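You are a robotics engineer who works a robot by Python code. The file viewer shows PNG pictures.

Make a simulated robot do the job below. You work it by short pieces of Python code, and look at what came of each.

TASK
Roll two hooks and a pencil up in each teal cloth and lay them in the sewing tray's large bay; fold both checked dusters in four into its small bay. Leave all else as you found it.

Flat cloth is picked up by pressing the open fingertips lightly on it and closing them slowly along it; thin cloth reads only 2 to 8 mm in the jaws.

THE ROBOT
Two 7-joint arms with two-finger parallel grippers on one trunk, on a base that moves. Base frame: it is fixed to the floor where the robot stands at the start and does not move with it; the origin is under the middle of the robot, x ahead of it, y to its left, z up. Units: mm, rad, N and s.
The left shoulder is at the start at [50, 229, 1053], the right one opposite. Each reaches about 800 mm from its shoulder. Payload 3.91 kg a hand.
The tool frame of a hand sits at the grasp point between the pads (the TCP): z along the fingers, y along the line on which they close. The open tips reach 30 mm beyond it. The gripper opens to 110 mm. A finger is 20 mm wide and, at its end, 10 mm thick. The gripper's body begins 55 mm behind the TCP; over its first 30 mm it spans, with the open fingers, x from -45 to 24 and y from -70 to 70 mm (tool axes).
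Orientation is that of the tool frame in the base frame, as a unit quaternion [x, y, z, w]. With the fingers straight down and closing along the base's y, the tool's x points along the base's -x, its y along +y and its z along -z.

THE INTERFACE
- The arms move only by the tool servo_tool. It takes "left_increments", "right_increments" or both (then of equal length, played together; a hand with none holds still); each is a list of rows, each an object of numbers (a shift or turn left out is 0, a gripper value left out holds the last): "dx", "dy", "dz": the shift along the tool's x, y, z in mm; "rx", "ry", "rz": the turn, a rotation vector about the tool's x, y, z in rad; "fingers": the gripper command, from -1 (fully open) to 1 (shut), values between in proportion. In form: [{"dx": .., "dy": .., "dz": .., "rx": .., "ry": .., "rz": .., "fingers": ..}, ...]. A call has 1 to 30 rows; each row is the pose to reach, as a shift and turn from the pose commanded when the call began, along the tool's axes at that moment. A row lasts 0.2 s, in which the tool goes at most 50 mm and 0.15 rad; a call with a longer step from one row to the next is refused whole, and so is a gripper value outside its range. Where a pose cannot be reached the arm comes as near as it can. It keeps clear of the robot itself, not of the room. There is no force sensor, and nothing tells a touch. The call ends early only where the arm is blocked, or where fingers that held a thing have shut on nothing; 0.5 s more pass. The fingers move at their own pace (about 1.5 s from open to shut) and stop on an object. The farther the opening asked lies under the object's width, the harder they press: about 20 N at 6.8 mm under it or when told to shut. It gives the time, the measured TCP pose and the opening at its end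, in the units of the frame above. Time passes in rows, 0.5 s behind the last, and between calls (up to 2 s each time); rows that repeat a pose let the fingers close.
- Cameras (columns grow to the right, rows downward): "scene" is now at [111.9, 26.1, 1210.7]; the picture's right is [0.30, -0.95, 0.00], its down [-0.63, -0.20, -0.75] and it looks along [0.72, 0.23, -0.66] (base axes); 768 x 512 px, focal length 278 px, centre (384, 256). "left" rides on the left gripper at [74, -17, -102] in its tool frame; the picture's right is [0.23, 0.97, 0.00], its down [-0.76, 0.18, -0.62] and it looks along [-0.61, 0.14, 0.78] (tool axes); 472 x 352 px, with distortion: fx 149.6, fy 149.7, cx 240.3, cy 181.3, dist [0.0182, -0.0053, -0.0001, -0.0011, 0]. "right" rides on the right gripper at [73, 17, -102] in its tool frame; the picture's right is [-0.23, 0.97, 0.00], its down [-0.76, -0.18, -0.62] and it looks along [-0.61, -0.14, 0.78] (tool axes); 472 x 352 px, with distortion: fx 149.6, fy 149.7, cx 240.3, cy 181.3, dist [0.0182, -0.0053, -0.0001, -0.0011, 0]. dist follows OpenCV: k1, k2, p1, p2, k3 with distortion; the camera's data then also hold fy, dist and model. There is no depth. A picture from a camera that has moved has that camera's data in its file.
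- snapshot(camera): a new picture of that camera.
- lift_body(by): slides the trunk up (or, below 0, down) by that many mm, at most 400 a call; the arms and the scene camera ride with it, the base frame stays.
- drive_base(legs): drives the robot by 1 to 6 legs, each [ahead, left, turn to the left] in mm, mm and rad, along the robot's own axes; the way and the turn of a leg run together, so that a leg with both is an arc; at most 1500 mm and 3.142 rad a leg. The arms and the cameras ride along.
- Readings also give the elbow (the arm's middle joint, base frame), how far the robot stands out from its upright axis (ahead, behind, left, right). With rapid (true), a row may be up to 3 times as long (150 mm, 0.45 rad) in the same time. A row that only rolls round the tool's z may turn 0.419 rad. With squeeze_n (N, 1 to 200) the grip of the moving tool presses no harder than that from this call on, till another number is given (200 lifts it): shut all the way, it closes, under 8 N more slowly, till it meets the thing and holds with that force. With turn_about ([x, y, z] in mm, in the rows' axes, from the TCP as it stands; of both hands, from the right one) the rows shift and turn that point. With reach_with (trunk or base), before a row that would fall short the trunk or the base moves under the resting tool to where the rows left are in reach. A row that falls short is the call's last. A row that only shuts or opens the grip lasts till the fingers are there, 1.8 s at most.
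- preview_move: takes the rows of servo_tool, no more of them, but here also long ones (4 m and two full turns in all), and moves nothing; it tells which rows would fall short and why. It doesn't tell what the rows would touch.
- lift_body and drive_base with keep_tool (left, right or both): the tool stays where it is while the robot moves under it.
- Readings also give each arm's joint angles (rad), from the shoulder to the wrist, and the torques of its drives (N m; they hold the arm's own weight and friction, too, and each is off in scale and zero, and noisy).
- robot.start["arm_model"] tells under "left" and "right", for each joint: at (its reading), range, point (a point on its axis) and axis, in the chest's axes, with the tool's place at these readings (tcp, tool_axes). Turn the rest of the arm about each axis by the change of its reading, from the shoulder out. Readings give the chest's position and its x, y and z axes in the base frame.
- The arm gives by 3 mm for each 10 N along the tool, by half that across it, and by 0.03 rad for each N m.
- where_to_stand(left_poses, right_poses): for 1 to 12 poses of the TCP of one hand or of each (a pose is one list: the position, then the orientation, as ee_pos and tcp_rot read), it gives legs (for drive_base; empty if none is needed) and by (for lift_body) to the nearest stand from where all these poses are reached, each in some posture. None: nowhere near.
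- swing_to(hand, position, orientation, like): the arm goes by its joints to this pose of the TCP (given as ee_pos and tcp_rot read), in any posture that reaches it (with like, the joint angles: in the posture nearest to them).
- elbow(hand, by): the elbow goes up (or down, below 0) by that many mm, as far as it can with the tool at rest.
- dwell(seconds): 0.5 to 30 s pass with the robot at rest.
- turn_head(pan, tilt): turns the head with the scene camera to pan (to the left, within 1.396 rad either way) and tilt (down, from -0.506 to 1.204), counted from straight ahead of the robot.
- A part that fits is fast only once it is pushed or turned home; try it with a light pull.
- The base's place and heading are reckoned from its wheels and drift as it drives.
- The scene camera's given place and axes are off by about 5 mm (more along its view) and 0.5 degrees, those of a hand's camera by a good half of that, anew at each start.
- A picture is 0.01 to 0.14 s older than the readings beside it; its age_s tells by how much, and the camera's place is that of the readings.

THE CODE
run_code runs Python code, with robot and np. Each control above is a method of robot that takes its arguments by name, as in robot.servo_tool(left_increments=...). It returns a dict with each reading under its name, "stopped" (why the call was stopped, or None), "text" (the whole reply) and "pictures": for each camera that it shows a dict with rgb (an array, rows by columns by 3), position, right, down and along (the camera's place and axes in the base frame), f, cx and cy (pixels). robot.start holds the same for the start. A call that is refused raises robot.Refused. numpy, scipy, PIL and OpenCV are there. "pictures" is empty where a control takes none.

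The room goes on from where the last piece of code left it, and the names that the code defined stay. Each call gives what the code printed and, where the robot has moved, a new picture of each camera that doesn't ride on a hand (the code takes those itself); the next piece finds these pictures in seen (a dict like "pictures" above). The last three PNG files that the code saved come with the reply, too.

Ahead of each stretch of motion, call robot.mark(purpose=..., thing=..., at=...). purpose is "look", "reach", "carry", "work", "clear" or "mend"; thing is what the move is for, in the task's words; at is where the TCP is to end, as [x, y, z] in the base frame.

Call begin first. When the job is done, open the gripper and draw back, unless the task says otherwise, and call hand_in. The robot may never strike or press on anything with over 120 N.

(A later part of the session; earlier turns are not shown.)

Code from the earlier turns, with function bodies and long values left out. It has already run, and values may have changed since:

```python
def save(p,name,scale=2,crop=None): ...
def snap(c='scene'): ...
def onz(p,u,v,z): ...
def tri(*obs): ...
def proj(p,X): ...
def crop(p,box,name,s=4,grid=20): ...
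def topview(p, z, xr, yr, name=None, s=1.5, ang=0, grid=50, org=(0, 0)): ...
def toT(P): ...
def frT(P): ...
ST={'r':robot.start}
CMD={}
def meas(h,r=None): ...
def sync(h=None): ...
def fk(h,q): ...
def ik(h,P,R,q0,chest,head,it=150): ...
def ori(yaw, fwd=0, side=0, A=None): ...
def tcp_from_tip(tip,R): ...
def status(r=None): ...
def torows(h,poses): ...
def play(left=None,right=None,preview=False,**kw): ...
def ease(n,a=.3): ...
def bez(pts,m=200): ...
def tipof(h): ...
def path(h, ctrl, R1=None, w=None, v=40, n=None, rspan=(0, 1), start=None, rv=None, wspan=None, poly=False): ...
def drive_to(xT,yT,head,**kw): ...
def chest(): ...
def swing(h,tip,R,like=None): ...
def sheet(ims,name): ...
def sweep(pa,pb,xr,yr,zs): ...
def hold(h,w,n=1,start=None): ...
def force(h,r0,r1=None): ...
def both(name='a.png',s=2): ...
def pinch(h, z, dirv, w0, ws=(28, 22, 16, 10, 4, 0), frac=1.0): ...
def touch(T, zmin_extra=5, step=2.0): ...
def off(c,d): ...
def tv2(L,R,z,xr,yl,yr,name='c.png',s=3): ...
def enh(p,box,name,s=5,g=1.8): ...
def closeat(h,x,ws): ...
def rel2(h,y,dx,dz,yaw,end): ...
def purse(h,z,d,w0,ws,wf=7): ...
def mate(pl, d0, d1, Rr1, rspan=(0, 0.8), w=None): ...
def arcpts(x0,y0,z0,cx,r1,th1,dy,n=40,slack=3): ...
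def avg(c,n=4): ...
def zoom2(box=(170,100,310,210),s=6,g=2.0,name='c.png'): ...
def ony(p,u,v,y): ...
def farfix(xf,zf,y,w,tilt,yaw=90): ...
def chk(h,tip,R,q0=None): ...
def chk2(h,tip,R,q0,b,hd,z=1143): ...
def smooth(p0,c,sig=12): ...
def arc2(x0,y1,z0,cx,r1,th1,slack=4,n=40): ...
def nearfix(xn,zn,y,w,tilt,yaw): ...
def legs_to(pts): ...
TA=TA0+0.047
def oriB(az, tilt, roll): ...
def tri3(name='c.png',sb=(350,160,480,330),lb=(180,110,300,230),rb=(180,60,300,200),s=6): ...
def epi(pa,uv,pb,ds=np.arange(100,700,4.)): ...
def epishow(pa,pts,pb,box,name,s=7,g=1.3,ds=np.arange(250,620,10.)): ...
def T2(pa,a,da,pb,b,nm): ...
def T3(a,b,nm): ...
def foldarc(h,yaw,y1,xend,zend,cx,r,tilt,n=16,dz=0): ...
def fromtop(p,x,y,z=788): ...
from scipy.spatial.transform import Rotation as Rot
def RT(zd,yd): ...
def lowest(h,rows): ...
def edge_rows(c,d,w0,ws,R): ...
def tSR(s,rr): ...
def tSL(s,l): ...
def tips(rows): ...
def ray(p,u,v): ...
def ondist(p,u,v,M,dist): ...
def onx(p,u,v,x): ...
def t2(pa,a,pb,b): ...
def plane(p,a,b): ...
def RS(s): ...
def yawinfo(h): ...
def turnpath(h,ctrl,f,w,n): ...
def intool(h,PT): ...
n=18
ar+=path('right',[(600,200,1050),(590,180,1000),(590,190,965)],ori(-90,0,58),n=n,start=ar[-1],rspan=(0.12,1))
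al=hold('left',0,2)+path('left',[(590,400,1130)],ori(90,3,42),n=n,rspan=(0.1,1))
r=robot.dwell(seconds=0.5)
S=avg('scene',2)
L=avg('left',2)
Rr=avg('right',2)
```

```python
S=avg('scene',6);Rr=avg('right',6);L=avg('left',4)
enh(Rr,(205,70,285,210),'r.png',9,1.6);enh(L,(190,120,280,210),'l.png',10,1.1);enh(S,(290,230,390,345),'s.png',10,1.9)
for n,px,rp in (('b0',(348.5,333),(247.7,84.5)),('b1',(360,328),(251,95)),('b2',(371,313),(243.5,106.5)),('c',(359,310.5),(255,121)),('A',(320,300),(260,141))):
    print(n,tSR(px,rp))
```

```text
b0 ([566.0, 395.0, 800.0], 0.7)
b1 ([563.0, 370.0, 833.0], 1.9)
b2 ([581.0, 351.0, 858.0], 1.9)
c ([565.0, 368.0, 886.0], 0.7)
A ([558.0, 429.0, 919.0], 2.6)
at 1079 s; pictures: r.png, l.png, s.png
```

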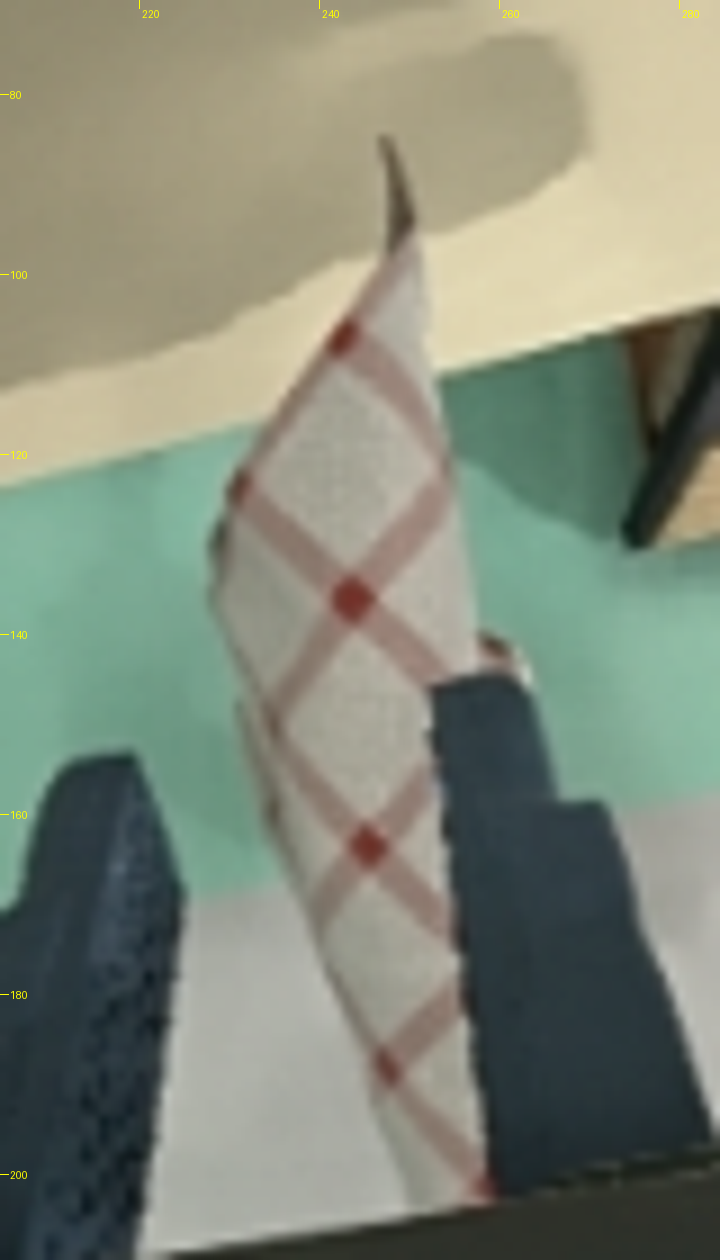

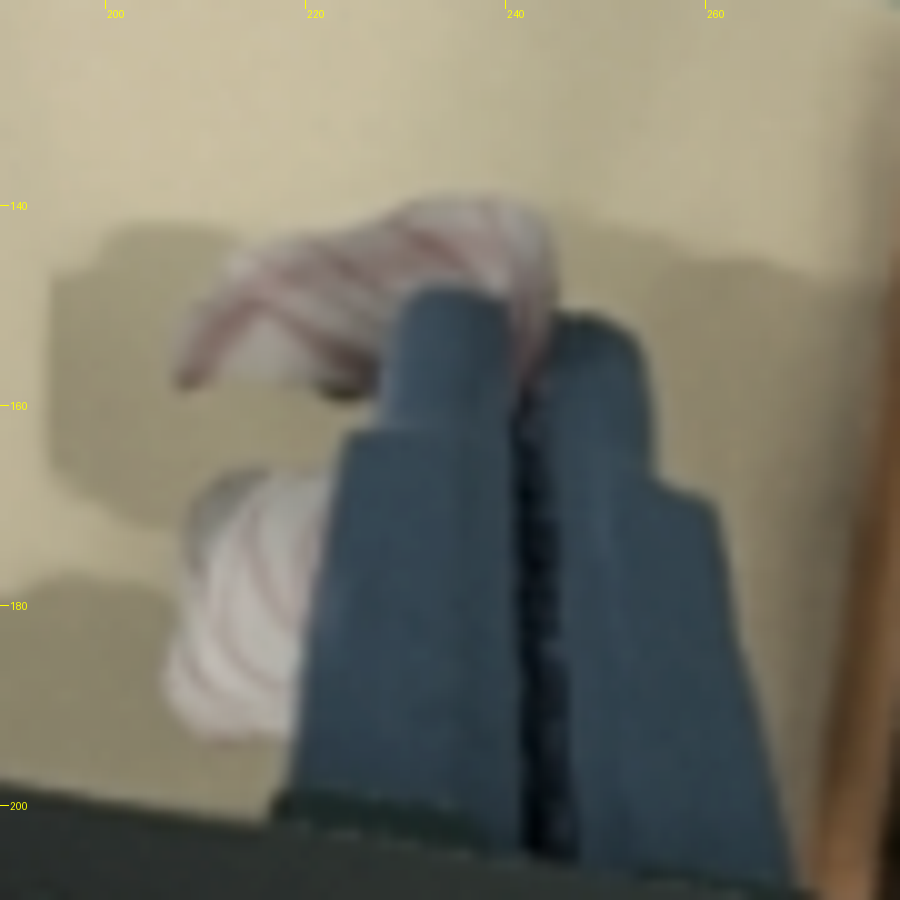

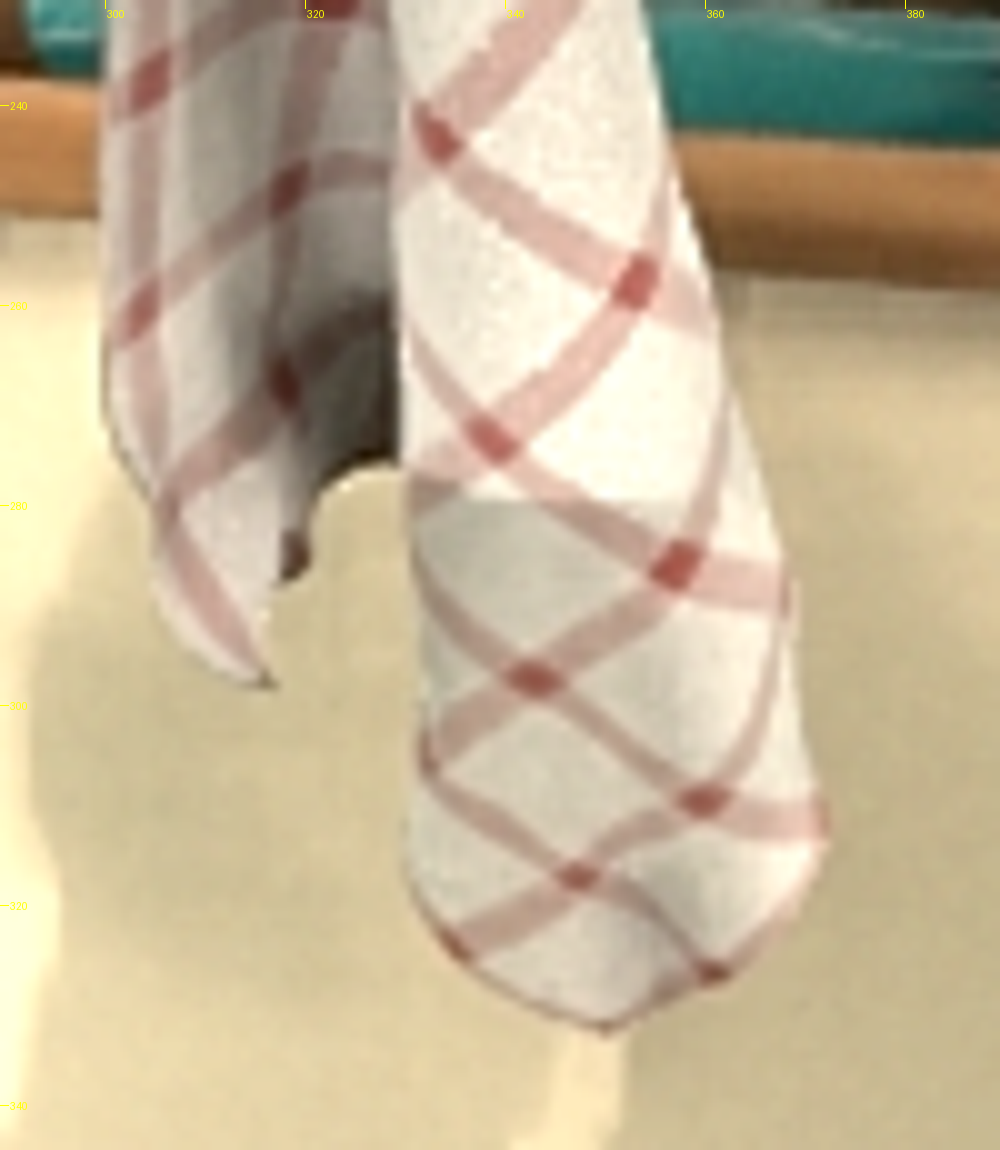

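```python
R0=CMD['left'][1]
al=turnpath('left',[(680,390,1135),(680,370,1135),(610,360,1135)],lambda s:Rot.from_euler('z',-165*s,degrees=True)*R0,0,26)
print(max((al[i+1][1]*al[i][1].inv()).magnitude() for i in range(25)))
r=play(left=al,preview=True)
if 'every row' in r['text']:
    robot.mark(purpose='mend',thing='red checked duster',at=frT([610,360,1135]).round().tolist())
    play(left=al);status()
    r=robot.dwell(seconds=0.5);ST['r']=r
    S=avg('scene',3);L=avg('left',2);Rr=avg('right',3)
    enh(Rr,(180,70,300,210),'r.png',8,1.6);enh(L,(180,100,300,220),'l.png',6,1.4);enh(S,(290,140,430,340),'s.png',6,1.8)
```

```text
0.14141314005635827
left hand would fall short: row 23, 24, 25, 26 (row 23: joint 7 at its end (1 is at the shoulder); short by 2.0 mm and 0.087 rad; another posture of the arm reaches the last pose; with reach_with the robot looks for a place from which the rows are in reach)
at 1079 s; pictures: scene
```

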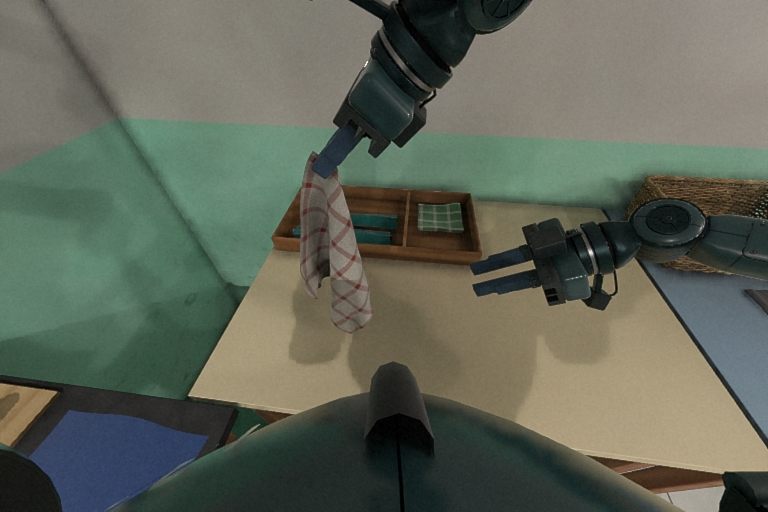

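```python
al=turnpath('left',[(670,390,1135),(660,350,1135),(580,335,1135)],lambda s:Rot.from_euler('z',-146*s,degrees=True)*R0,0,24)
print(max((al[i+1][1]*al[i][1].inv()).magnitude() for i in range(23)))
r=play(left=al,preview=True)
if 'every row' in r['text']:
    robot.mark(purpose='mend',thing='red checked duster',at=frT([580,335,1135]).round().tolist())
    play(left=al);status()
    r=robot.dwell(seconds=0.5);ST['r']=r
    S=avg('scene',3);L=avg('left',2);Rr=avg('right',3)
    enh(Rr,(180,70,300,210),'r.png',8,1.6);enh(L,(180,100,300,220),'l.png',6,1.4);enh(S,(310,140,450,340),'s.png',6,1.8)
```

```text
0.13555663627624662
every row is in reach
left tipT [ 579.7  336.2 1135.6] w 2.0 err [-0.3  1.2  0.6] 0.004 q [ 2.14  0.8  -1.64  2.14  1.93 -0.92 -2.82] tq [12.44, -1.41, 5.55, -4.11, -0.05, 0.92, 0.03]
right tipT [590.1 190.3 964.7] w 30.5 err [ 0.   0.3 -0.3] 0.003 q [ 1.73  1.3  -1.97  2.15  2.4  -0.64 -1.17] tq [7.92, -2.35, 5.72, 0.34, 0.42, 0.62, 0.01]
t 1083.9 stopped None base [128.8, 310.2, 0.344] chest [130.8, 311.5, 1143.2] out [430.0, 300.0, 500.0, 590.0]
at 1085 s; pictures: scene, r.png, l.png, s.png
```

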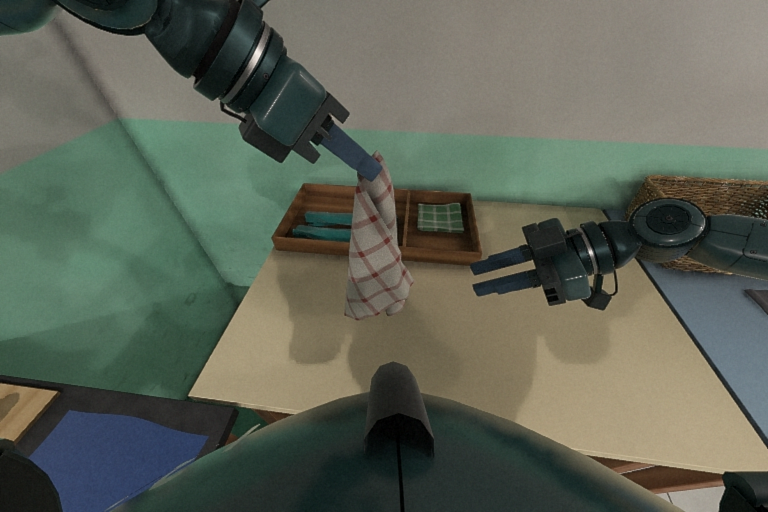

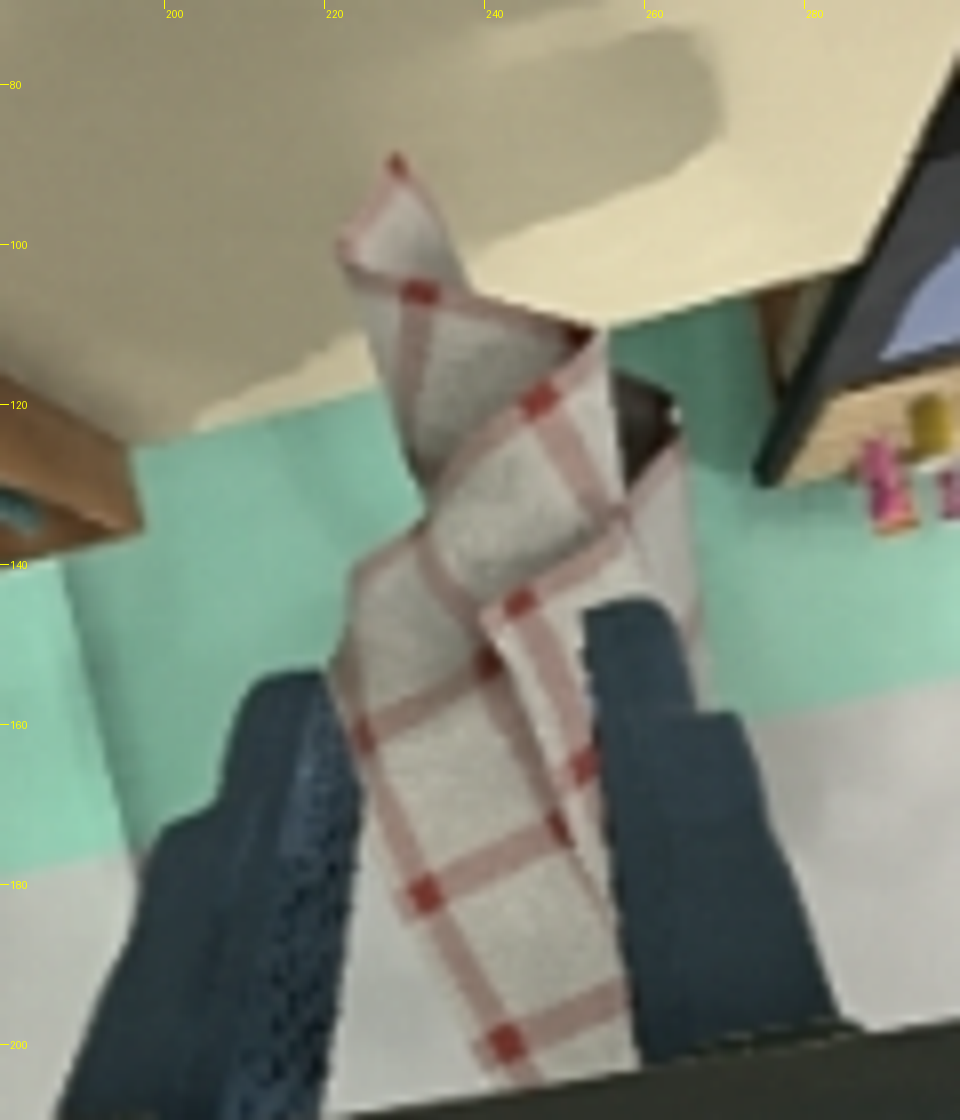

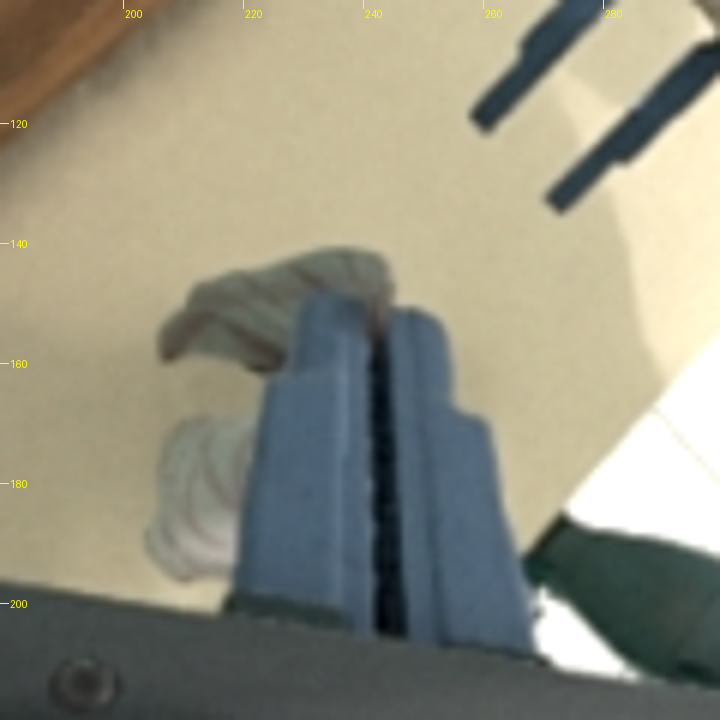

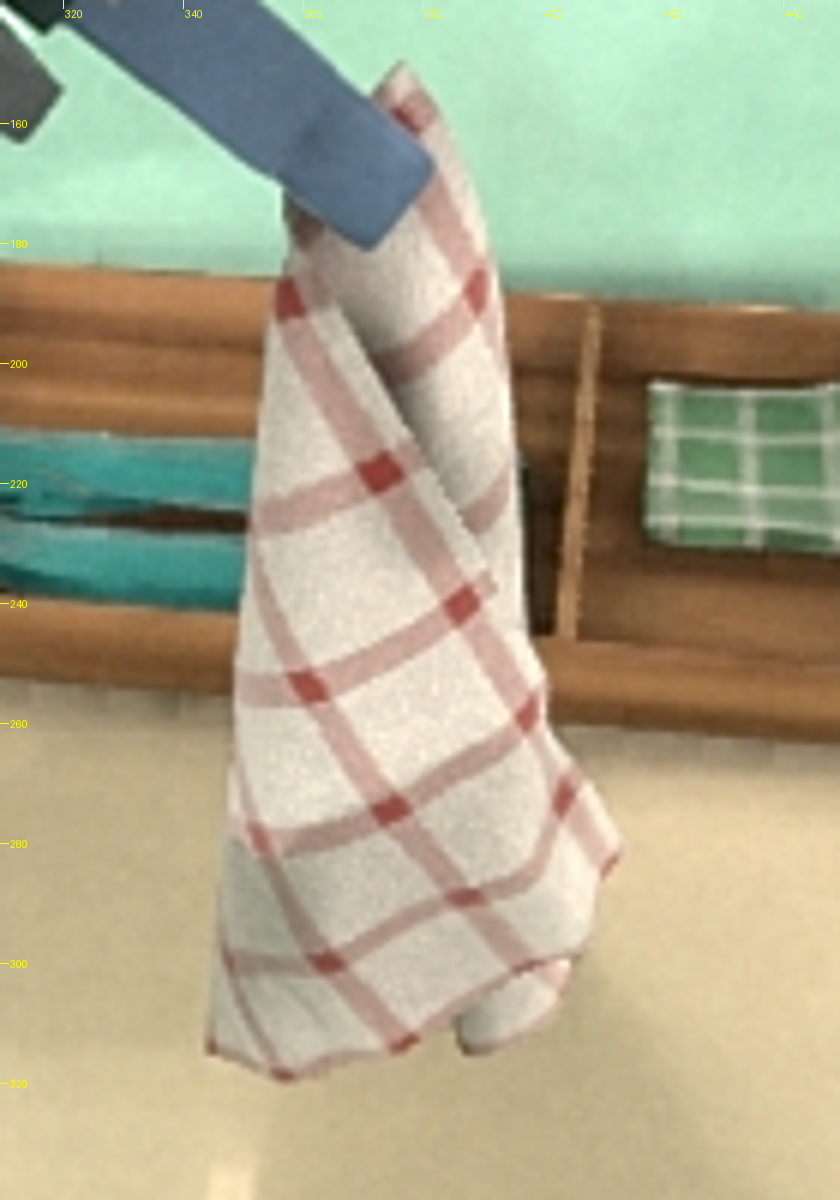

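```python
for n,px,rp in (('B',(413.3,281.5),(239.5,146.5)),('Bx',(411,283.3),(244.3,144.5)),('hem5',(403.5,272),(252.5,165)),('side1',(397,300.5),(256.3,134)),('side2',(376.5,313.5),(263.5,123))):
    print(n,tSR(px,rp))
epishow(S,[(397,300.5),(376.5,313.5),(403.5,272)],Rr,(215,95,285,185),'e.png',10,1.6)
```

```text
B ([597.0, 280.0, 941.0], 1.9)
Bx ([591.0, 284.0, 940.0], 0.1)
hem5 ([584.0, 297.0, 975.0], 0.3)
side1 ([567.0, 304.0, 924.0], 1.2)
side2 ([551.0, 335.0, 903.0], 0.1)
at 1085 s; pictures: e.png
```

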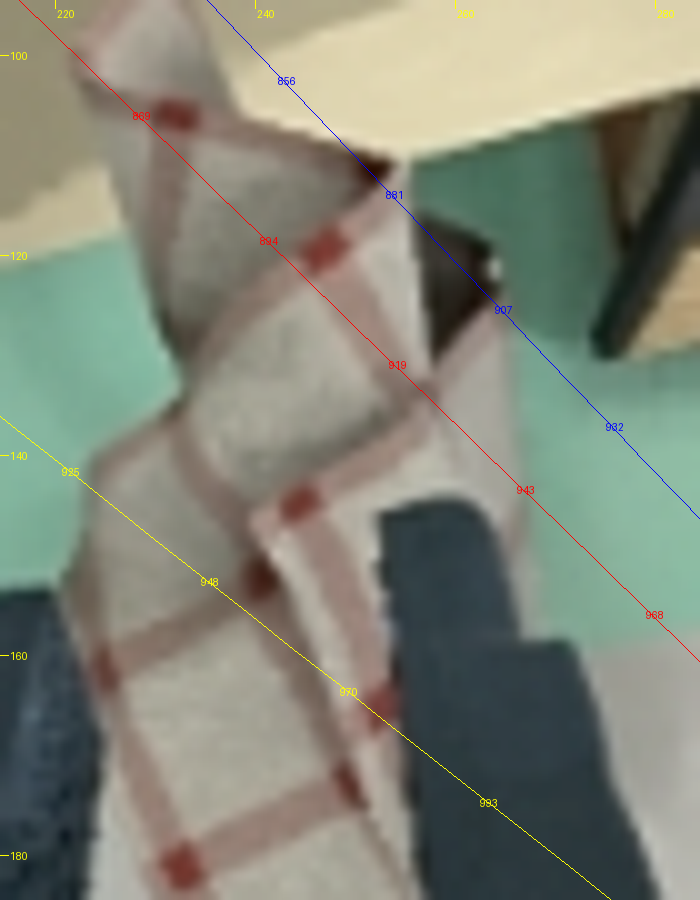

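```python
u=np.array([-.18,.34,.92]);s=np.array([-.66,.62,-.43]);s/=np.linalg.norm(s)
x=-(u-(u@s)*s);x/=np.linalg.norm(x);y=np.cross(s,x)
Rg=Rot.from_euler('z',TA)*Rot.from_matrix(np.c_[x,y,s])
B=np.array([596.4,279,941]);G=B+18*s-16*x;print(G,x,y)
ar=path('right',[(625,215,990),G-60*s,G-36*s],Rg,w=26,v=20,rspan=(0,.85))
a2=path('right',[G],Rg,v=10,start=ar[-1])
r=play(right=ar+a2,preview=True)
if 'every row' in r['text']:
    robot.mark(purpose='mend',thing='red checked duster',at=frT(G).round().tolist())
    play(right=ar);status()
    S=avg('scene',2);Rr=avg('right',2)
    enh(Rr,(180,90,300,210),'r.png',8,1.6);enh(S,(360,220,480,330),'s.png',8,1.8)
```

```text
[580.95755331 296.25477186 947.61843549] [ 0.22446538 -0.38262586 -0.89622137] [-0.71842837 -0.68634672  0.1130878 ]
every row is in reach
left tipT [ 579.9  336.4 1135.5] w 2.0 err [-0.2  1.4  0.5] 0.004 q [ 2.16  0.79 -1.67  2.14  1.94 -0.91 -2.83] tq [13.82, -1.34, 5.51, -4.34, -0.12, 0.99, 0.03]
right tipT [604.4 273.9 962.5] w 26.5 err [-0.3 -0.1 -0.4] 0.005 q [ 1.35  0.64 -1.51  1.41  2.54 -1.46 -1.5 ] tq [14.05, 0.08, 6.54, 1.1, 0.83, 0.36, 0.11]
t 1086.6 stopped None base [128.8, 310.2, 0.344] chest [130.7, 311.6, 1143.7] out [580.0, 300.0, 500.0, 460.0]
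at 1087 s; pictures: scene, r.png, s.png
```

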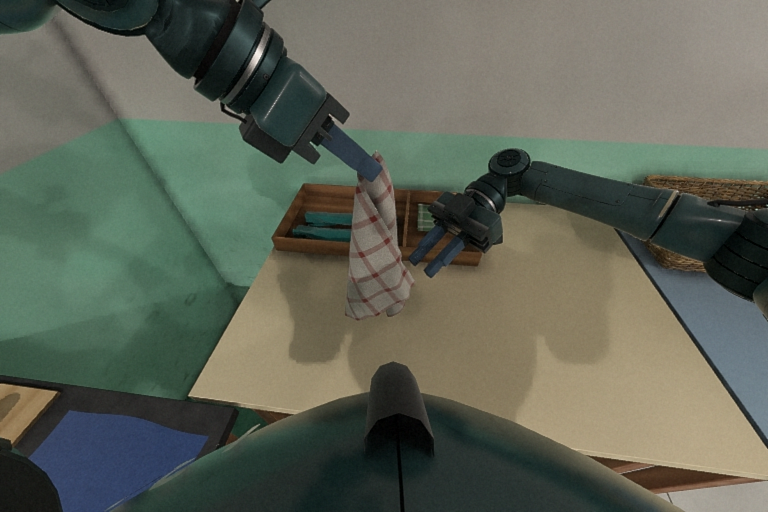

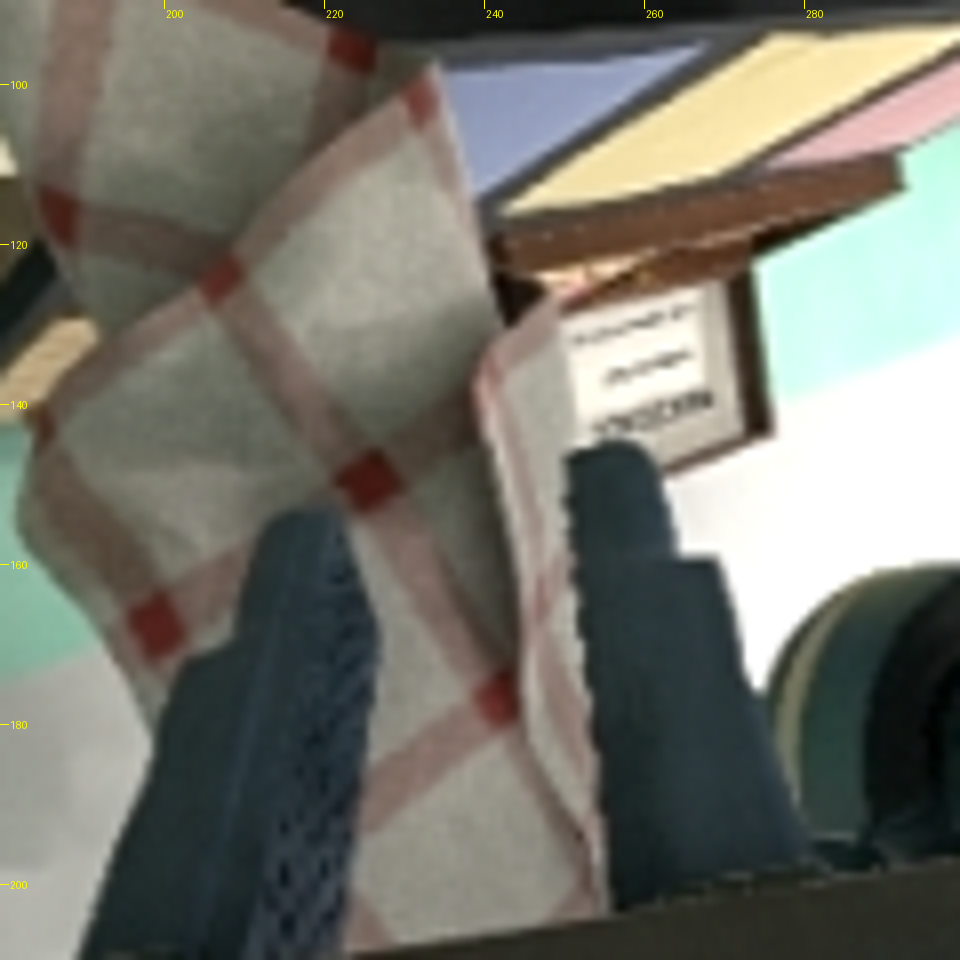

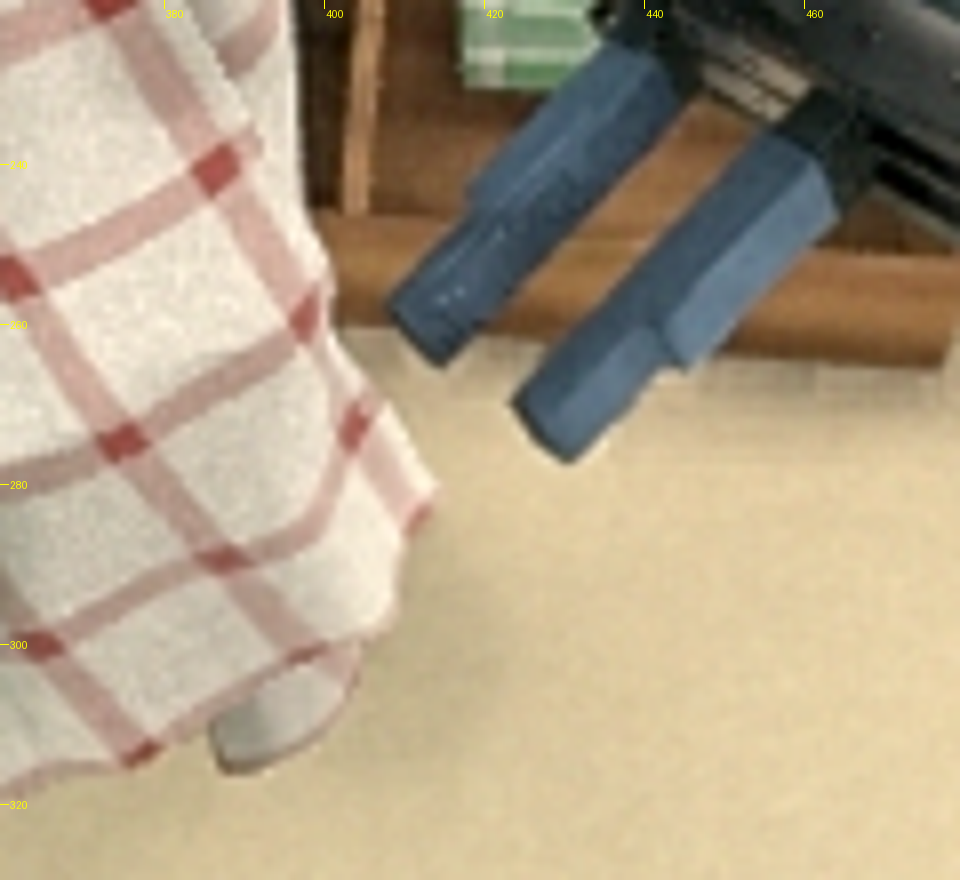

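```python
P,e=tSR((413.8,280.8),(239.5,137.5));print(P,e,intool('right',P))
P2,e=tSR((403.5,272.5),(247.3,164));print(P2,e,intool('right',P2))
G=np.array(P)+18*s-15*x+2.0*y;print(G)
a2=path('right',[G],Rg,v=10)
play(right=a2);status()
S=avg('scene',2);Rr=avg('right',2)
enh(Rr,(180,90,300,210),'r.png',8,1.6);enh(S,(360,220,480,330),'s.png',8,1.8)
```

```text
[594.0, 279.0, 943.0] 0.6 [13.7  2.  18.7]
[582.0, 296.0, 974.0] 1.2 [-23.3   2.4  23.8]
[577.34516196 294.49945255 948.94838973]
left tipT [ 579.7  336.3 1135.5] w 2.0 err [-0.3  1.3  0.5] 0.004 q [ 2.16  0.79 -1.67  2.14  1.94 -0.91 -2.83] tq [13.24, -2.25, 5.66, -4.41, -0.11, 0.94, 0.08]
right tipT [577.4 294.3 948.7] w 26.5 err [ 0.  -0.1 -0.1] 0.005 q [ 1.32  0.63 -1.51  1.51  2.5  -1.36 -1.46] tq [13.94, 0.64, 6.75, 1.17, 0.77, 0.38, 0.09]
t 1087.9 stopped None base [128.8, 310.2, 0.344] chest [130.7, 311.5, 1143.7] out [560.0, 300.0, 500.0, 460.0]
at 1088 s; pictures: scene, r.png, s.png
```

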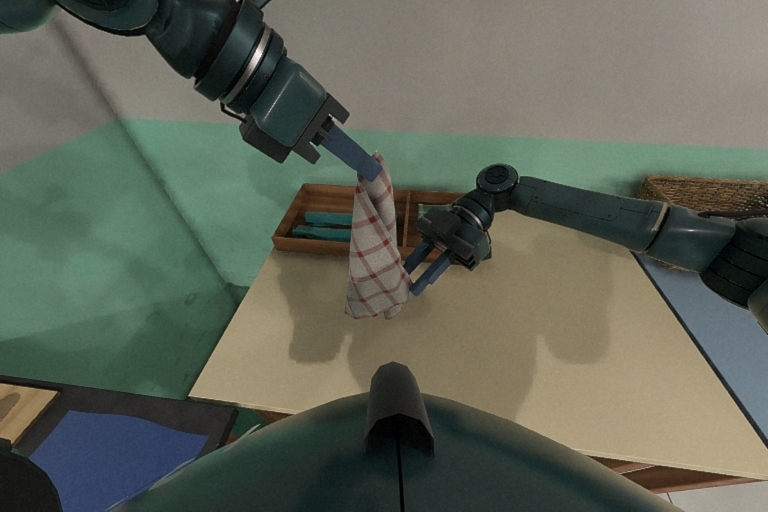

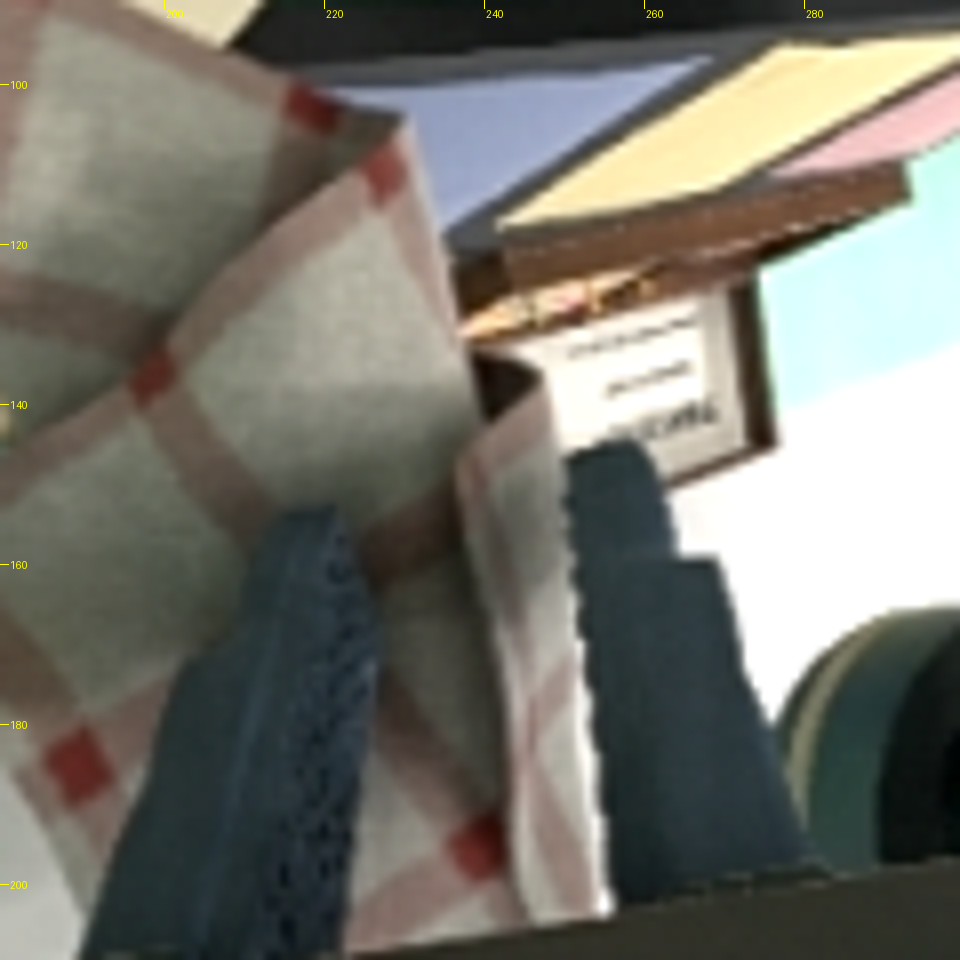

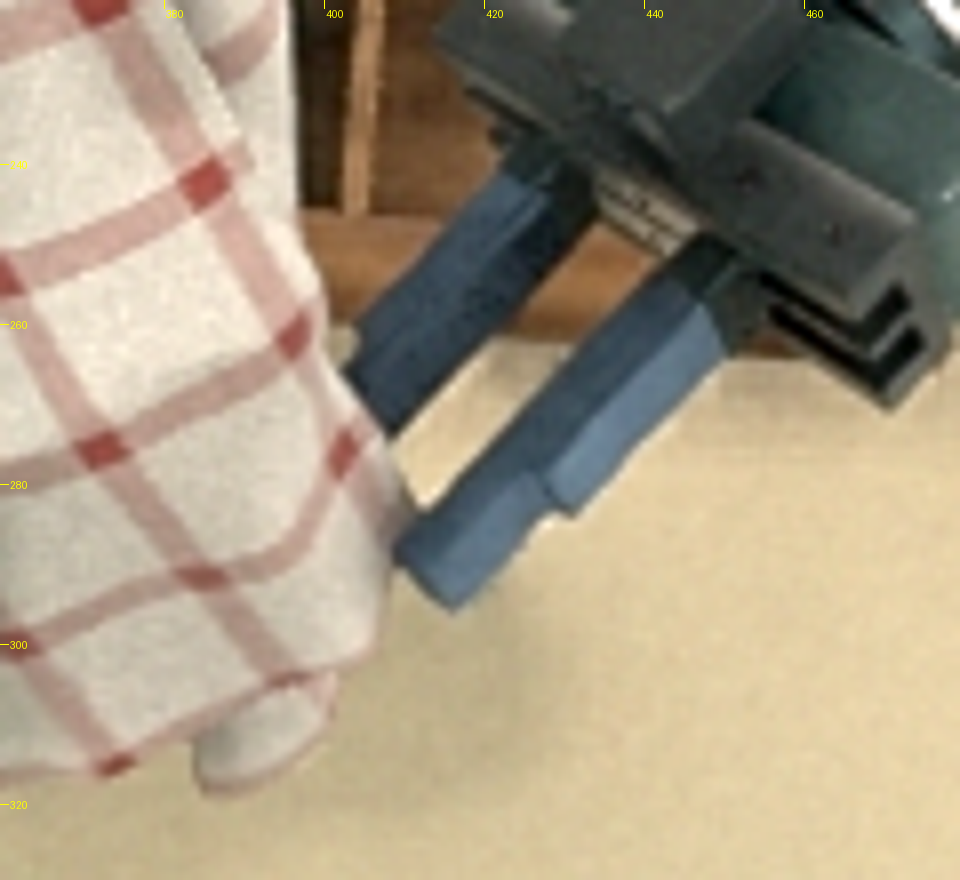

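```python
for n,a,b in (('hem5',(402.2,276),(245.5,181)),('B',(412,284.5),(236.5,147.5)),('hem4',(396,261.5),(252,203))):
    P,e=tSR(a,b);print(n,P,e,intool('right',P))
```

```text
hem5 [577.0, 298.0, 974.0] 0.4 [-23.9   0.7  -8.4]
B [589.0, 281.0, 939.0] 1.0 [ 16.7  -0.2 -11.8]
hem4 [574.0, 308.0, 1004.0] 2.2 [-55.3  -0.6 -13.1]
at 1088 s; pictures: none, as the robot has not moved
```

```python
a2=path('right',[G+3*s+1.0*x],Rg,w=14,n=2);a2+=hold('right',0,3,start=a2[-1])
play(right=a2);status()
Rr=avg('right',2);S=snap('scene')
enh(Rr,(180,90,300,210),'r.png',8,1.6)
print(np.linalg.norm(tipof('left')-tipof('right')))
```

```text
left tipT [ 579.7  336.3 1135.4] w 2.0 err [-0.3  1.3  0.4] 0.004 q [ 2.16  0.79 -1.67  2.14  1.94 -0.91 -2.83] tq [13.1, -1.89, 5.39, -4.64, -0.13, 0.94, 0.05]
right tipT [576.  295.6 946.6] w 2.0 err [ 0.3 -0.4 -0. ] 0.004 q [ 1.31  0.63 -1.51  1.52  2.5  -1.35 -1.46] tq [14.14, -0.18, 6.91, 1.13, 0.83, 0.33, 0.04]
t 1090.6 stopped None base [128.8, 310.2, 0.344] chest [130.7, 311.5, 1143.7] out [560.0, 300.0, 500.0, 460.0]
192.28849935408283
at 1091 s; pictures: scene, r.png
```

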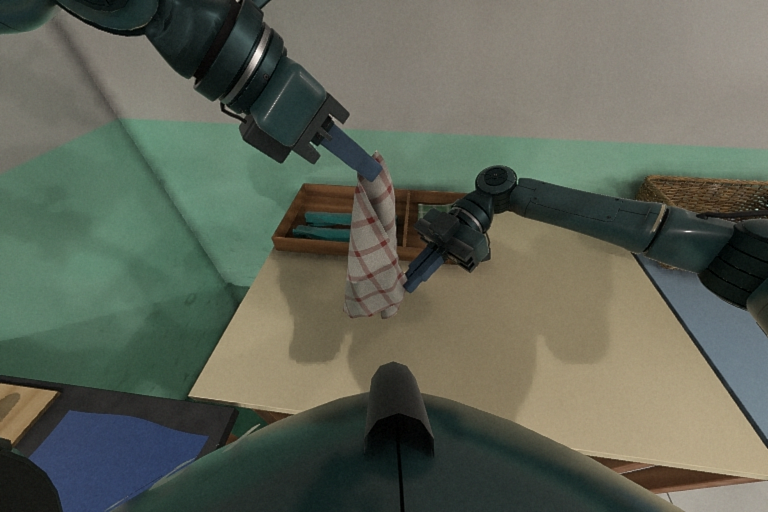

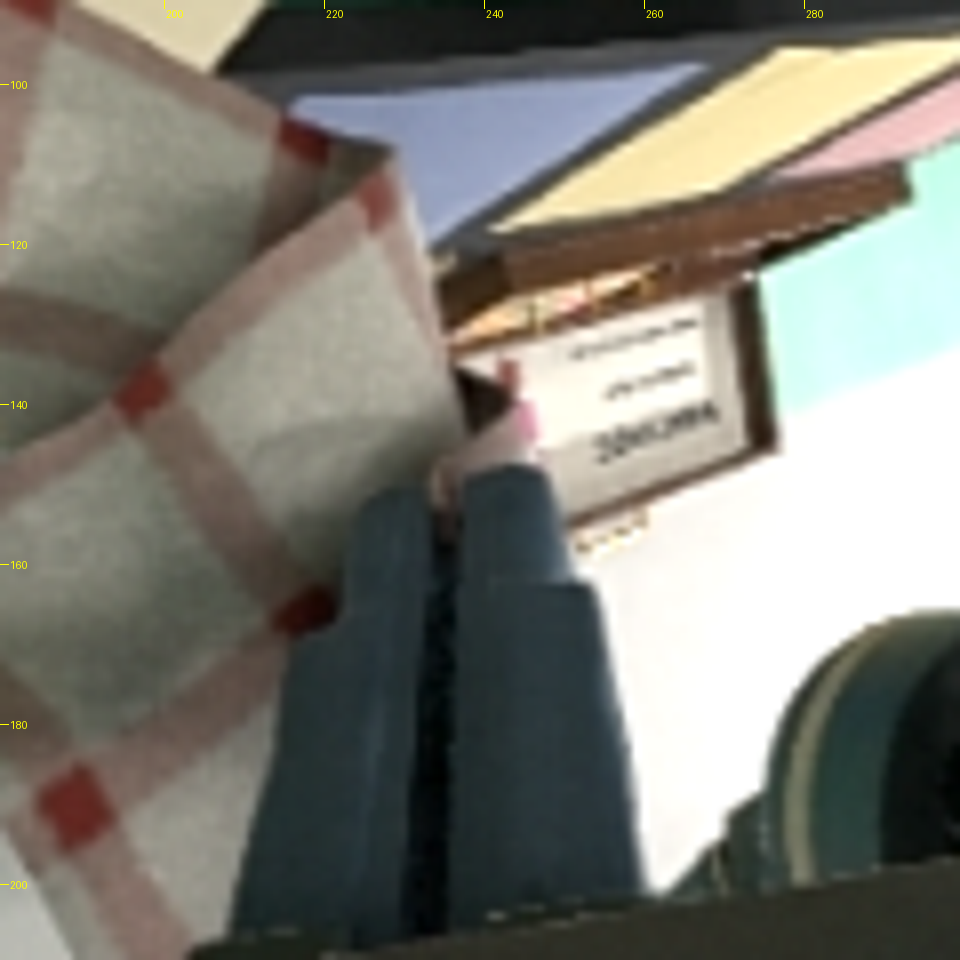

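```python
n=26
RL0=CMD['left'][1]
def fl(s): return Rot.from_euler('z',-146*(1-s),degrees=True)*ori(90,3,42*(1-s)**1.5-4*s)
al=turnpath('left',[(620,420,1150),(680,560,1120),(685,648,1045)],fl,0,n)
TL=tips(al);d0=tipof('right')-tipof('left');L0=np.linalg.norm(d0)
RR0=CMD['right'][1];RR1=ori(-90,3,4);rv=(RR1*RR0.inv()).as_rotvec();ar=[]
e0=np.arctan2(-d0[2],-d0[1])
for s,t in zip(ease(n),TL):
    k=min(1,s*1.25);el=e0*(1-k);Ld=L0-22*np.sin(np.pi*s)+(194-L0)*s
    d=np.array([d0[0]*(1-s)-25*np.sin(np.pi*s),-Ld*np.cos(el),-Ld*np.sin(el)])
    R=Rot.from_rotvec(rv*k)*RR0;ar.append((tcp_from_tip(frT(t+d),R),R,0))
print(np.linalg.norm(tips(al)-tips(ar),axis=1).round());print(np.c_[tips(al),tips(ar)].round()[::4])
for v in (al,ar): print(max((v[i+1][1]*v[i][1].inv()).magnitude() for i in range(n-1)),max(np.linalg.norm(v[i+1][0]-v[i][0]) for i in range(n-1)))
r=play(left=al,right=ar,preview=True)
```

```text
[192. 191. 189. 187. 185. 183. 180. 178. 176. 175. 174. 173. 173. 174.
 174. 175. 177. 179. 181. 184. 186. 189. 191. 192. 193. 194.]
[[ 582.  338. 1136.  576.  296.  949.]
 [ 597.  372. 1139.  584.  300.  969.]
 [ 623.  433. 1135.  600.  317. 1004.]
 [ 648.  496. 1122.  621.  347. 1039.]
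 [ 668.  559. 1100.  646.  386. 1069.]
 [ 681.  616. 1069.  672.  430. 1069.]
 [ 685.  645. 1047.  684.  452. 1047.]]
0.1325378322252339 17.856412349733997
0.07795476534675627 16.302869569209008
every row is in reach
at 1091 s; pictures: scene
```

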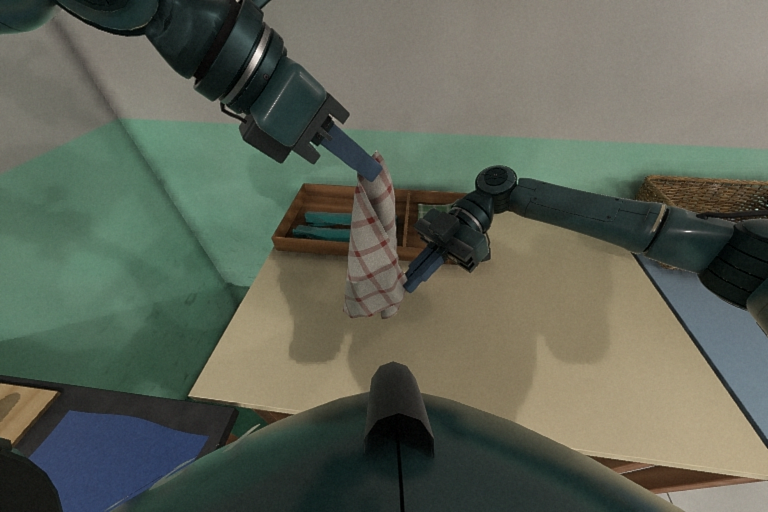

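```python
robot.mark(purpose='carry',thing='red checked duster',at=frT([685,648,1075]).round().tolist())
play(left=al,right=ar);status()
S=avg('scene',4);L=avg('left',3);Rr=avg('right',3)
enh(S,(160,150,360,340),'s.png',7,1.8);enh(L,(160,60,320,220),'l.png',5,1.7);enh(Rr,(160,60,320,220),'r.png',5,1.4)
```

```text
left tipT [ 684.2  648.7 1045. ] w 2.0 err [-0.9  0.6  0. ] 0.005 q [ 2.18  0.81 -2.15  1.39  2.04 -1.47 -1.24] tq [17.57, -4.18, 5.61, -3.8, -0.08, 0.0, 0.03]
right tipT [ 685.1  453.9 1044.3] w 2.0 err [-0.1 -0.2 -0.7] 0.006 q [ 1.96 -0.2  -1.82  0.9   2.05 -1.48 -0.4 ] tq [15.01, 1.94, 4.2, -3.13, -0.14, 0.46, 0.07]
t 1096.3 stopped None base [128.8, 310.2, 0.344] chest [130.7, 311.4, 1144.4] out [580.0, 300.0, 510.0, 300.0]
at 1097 s; pictures: scene, s.png, l.png, r.png
```

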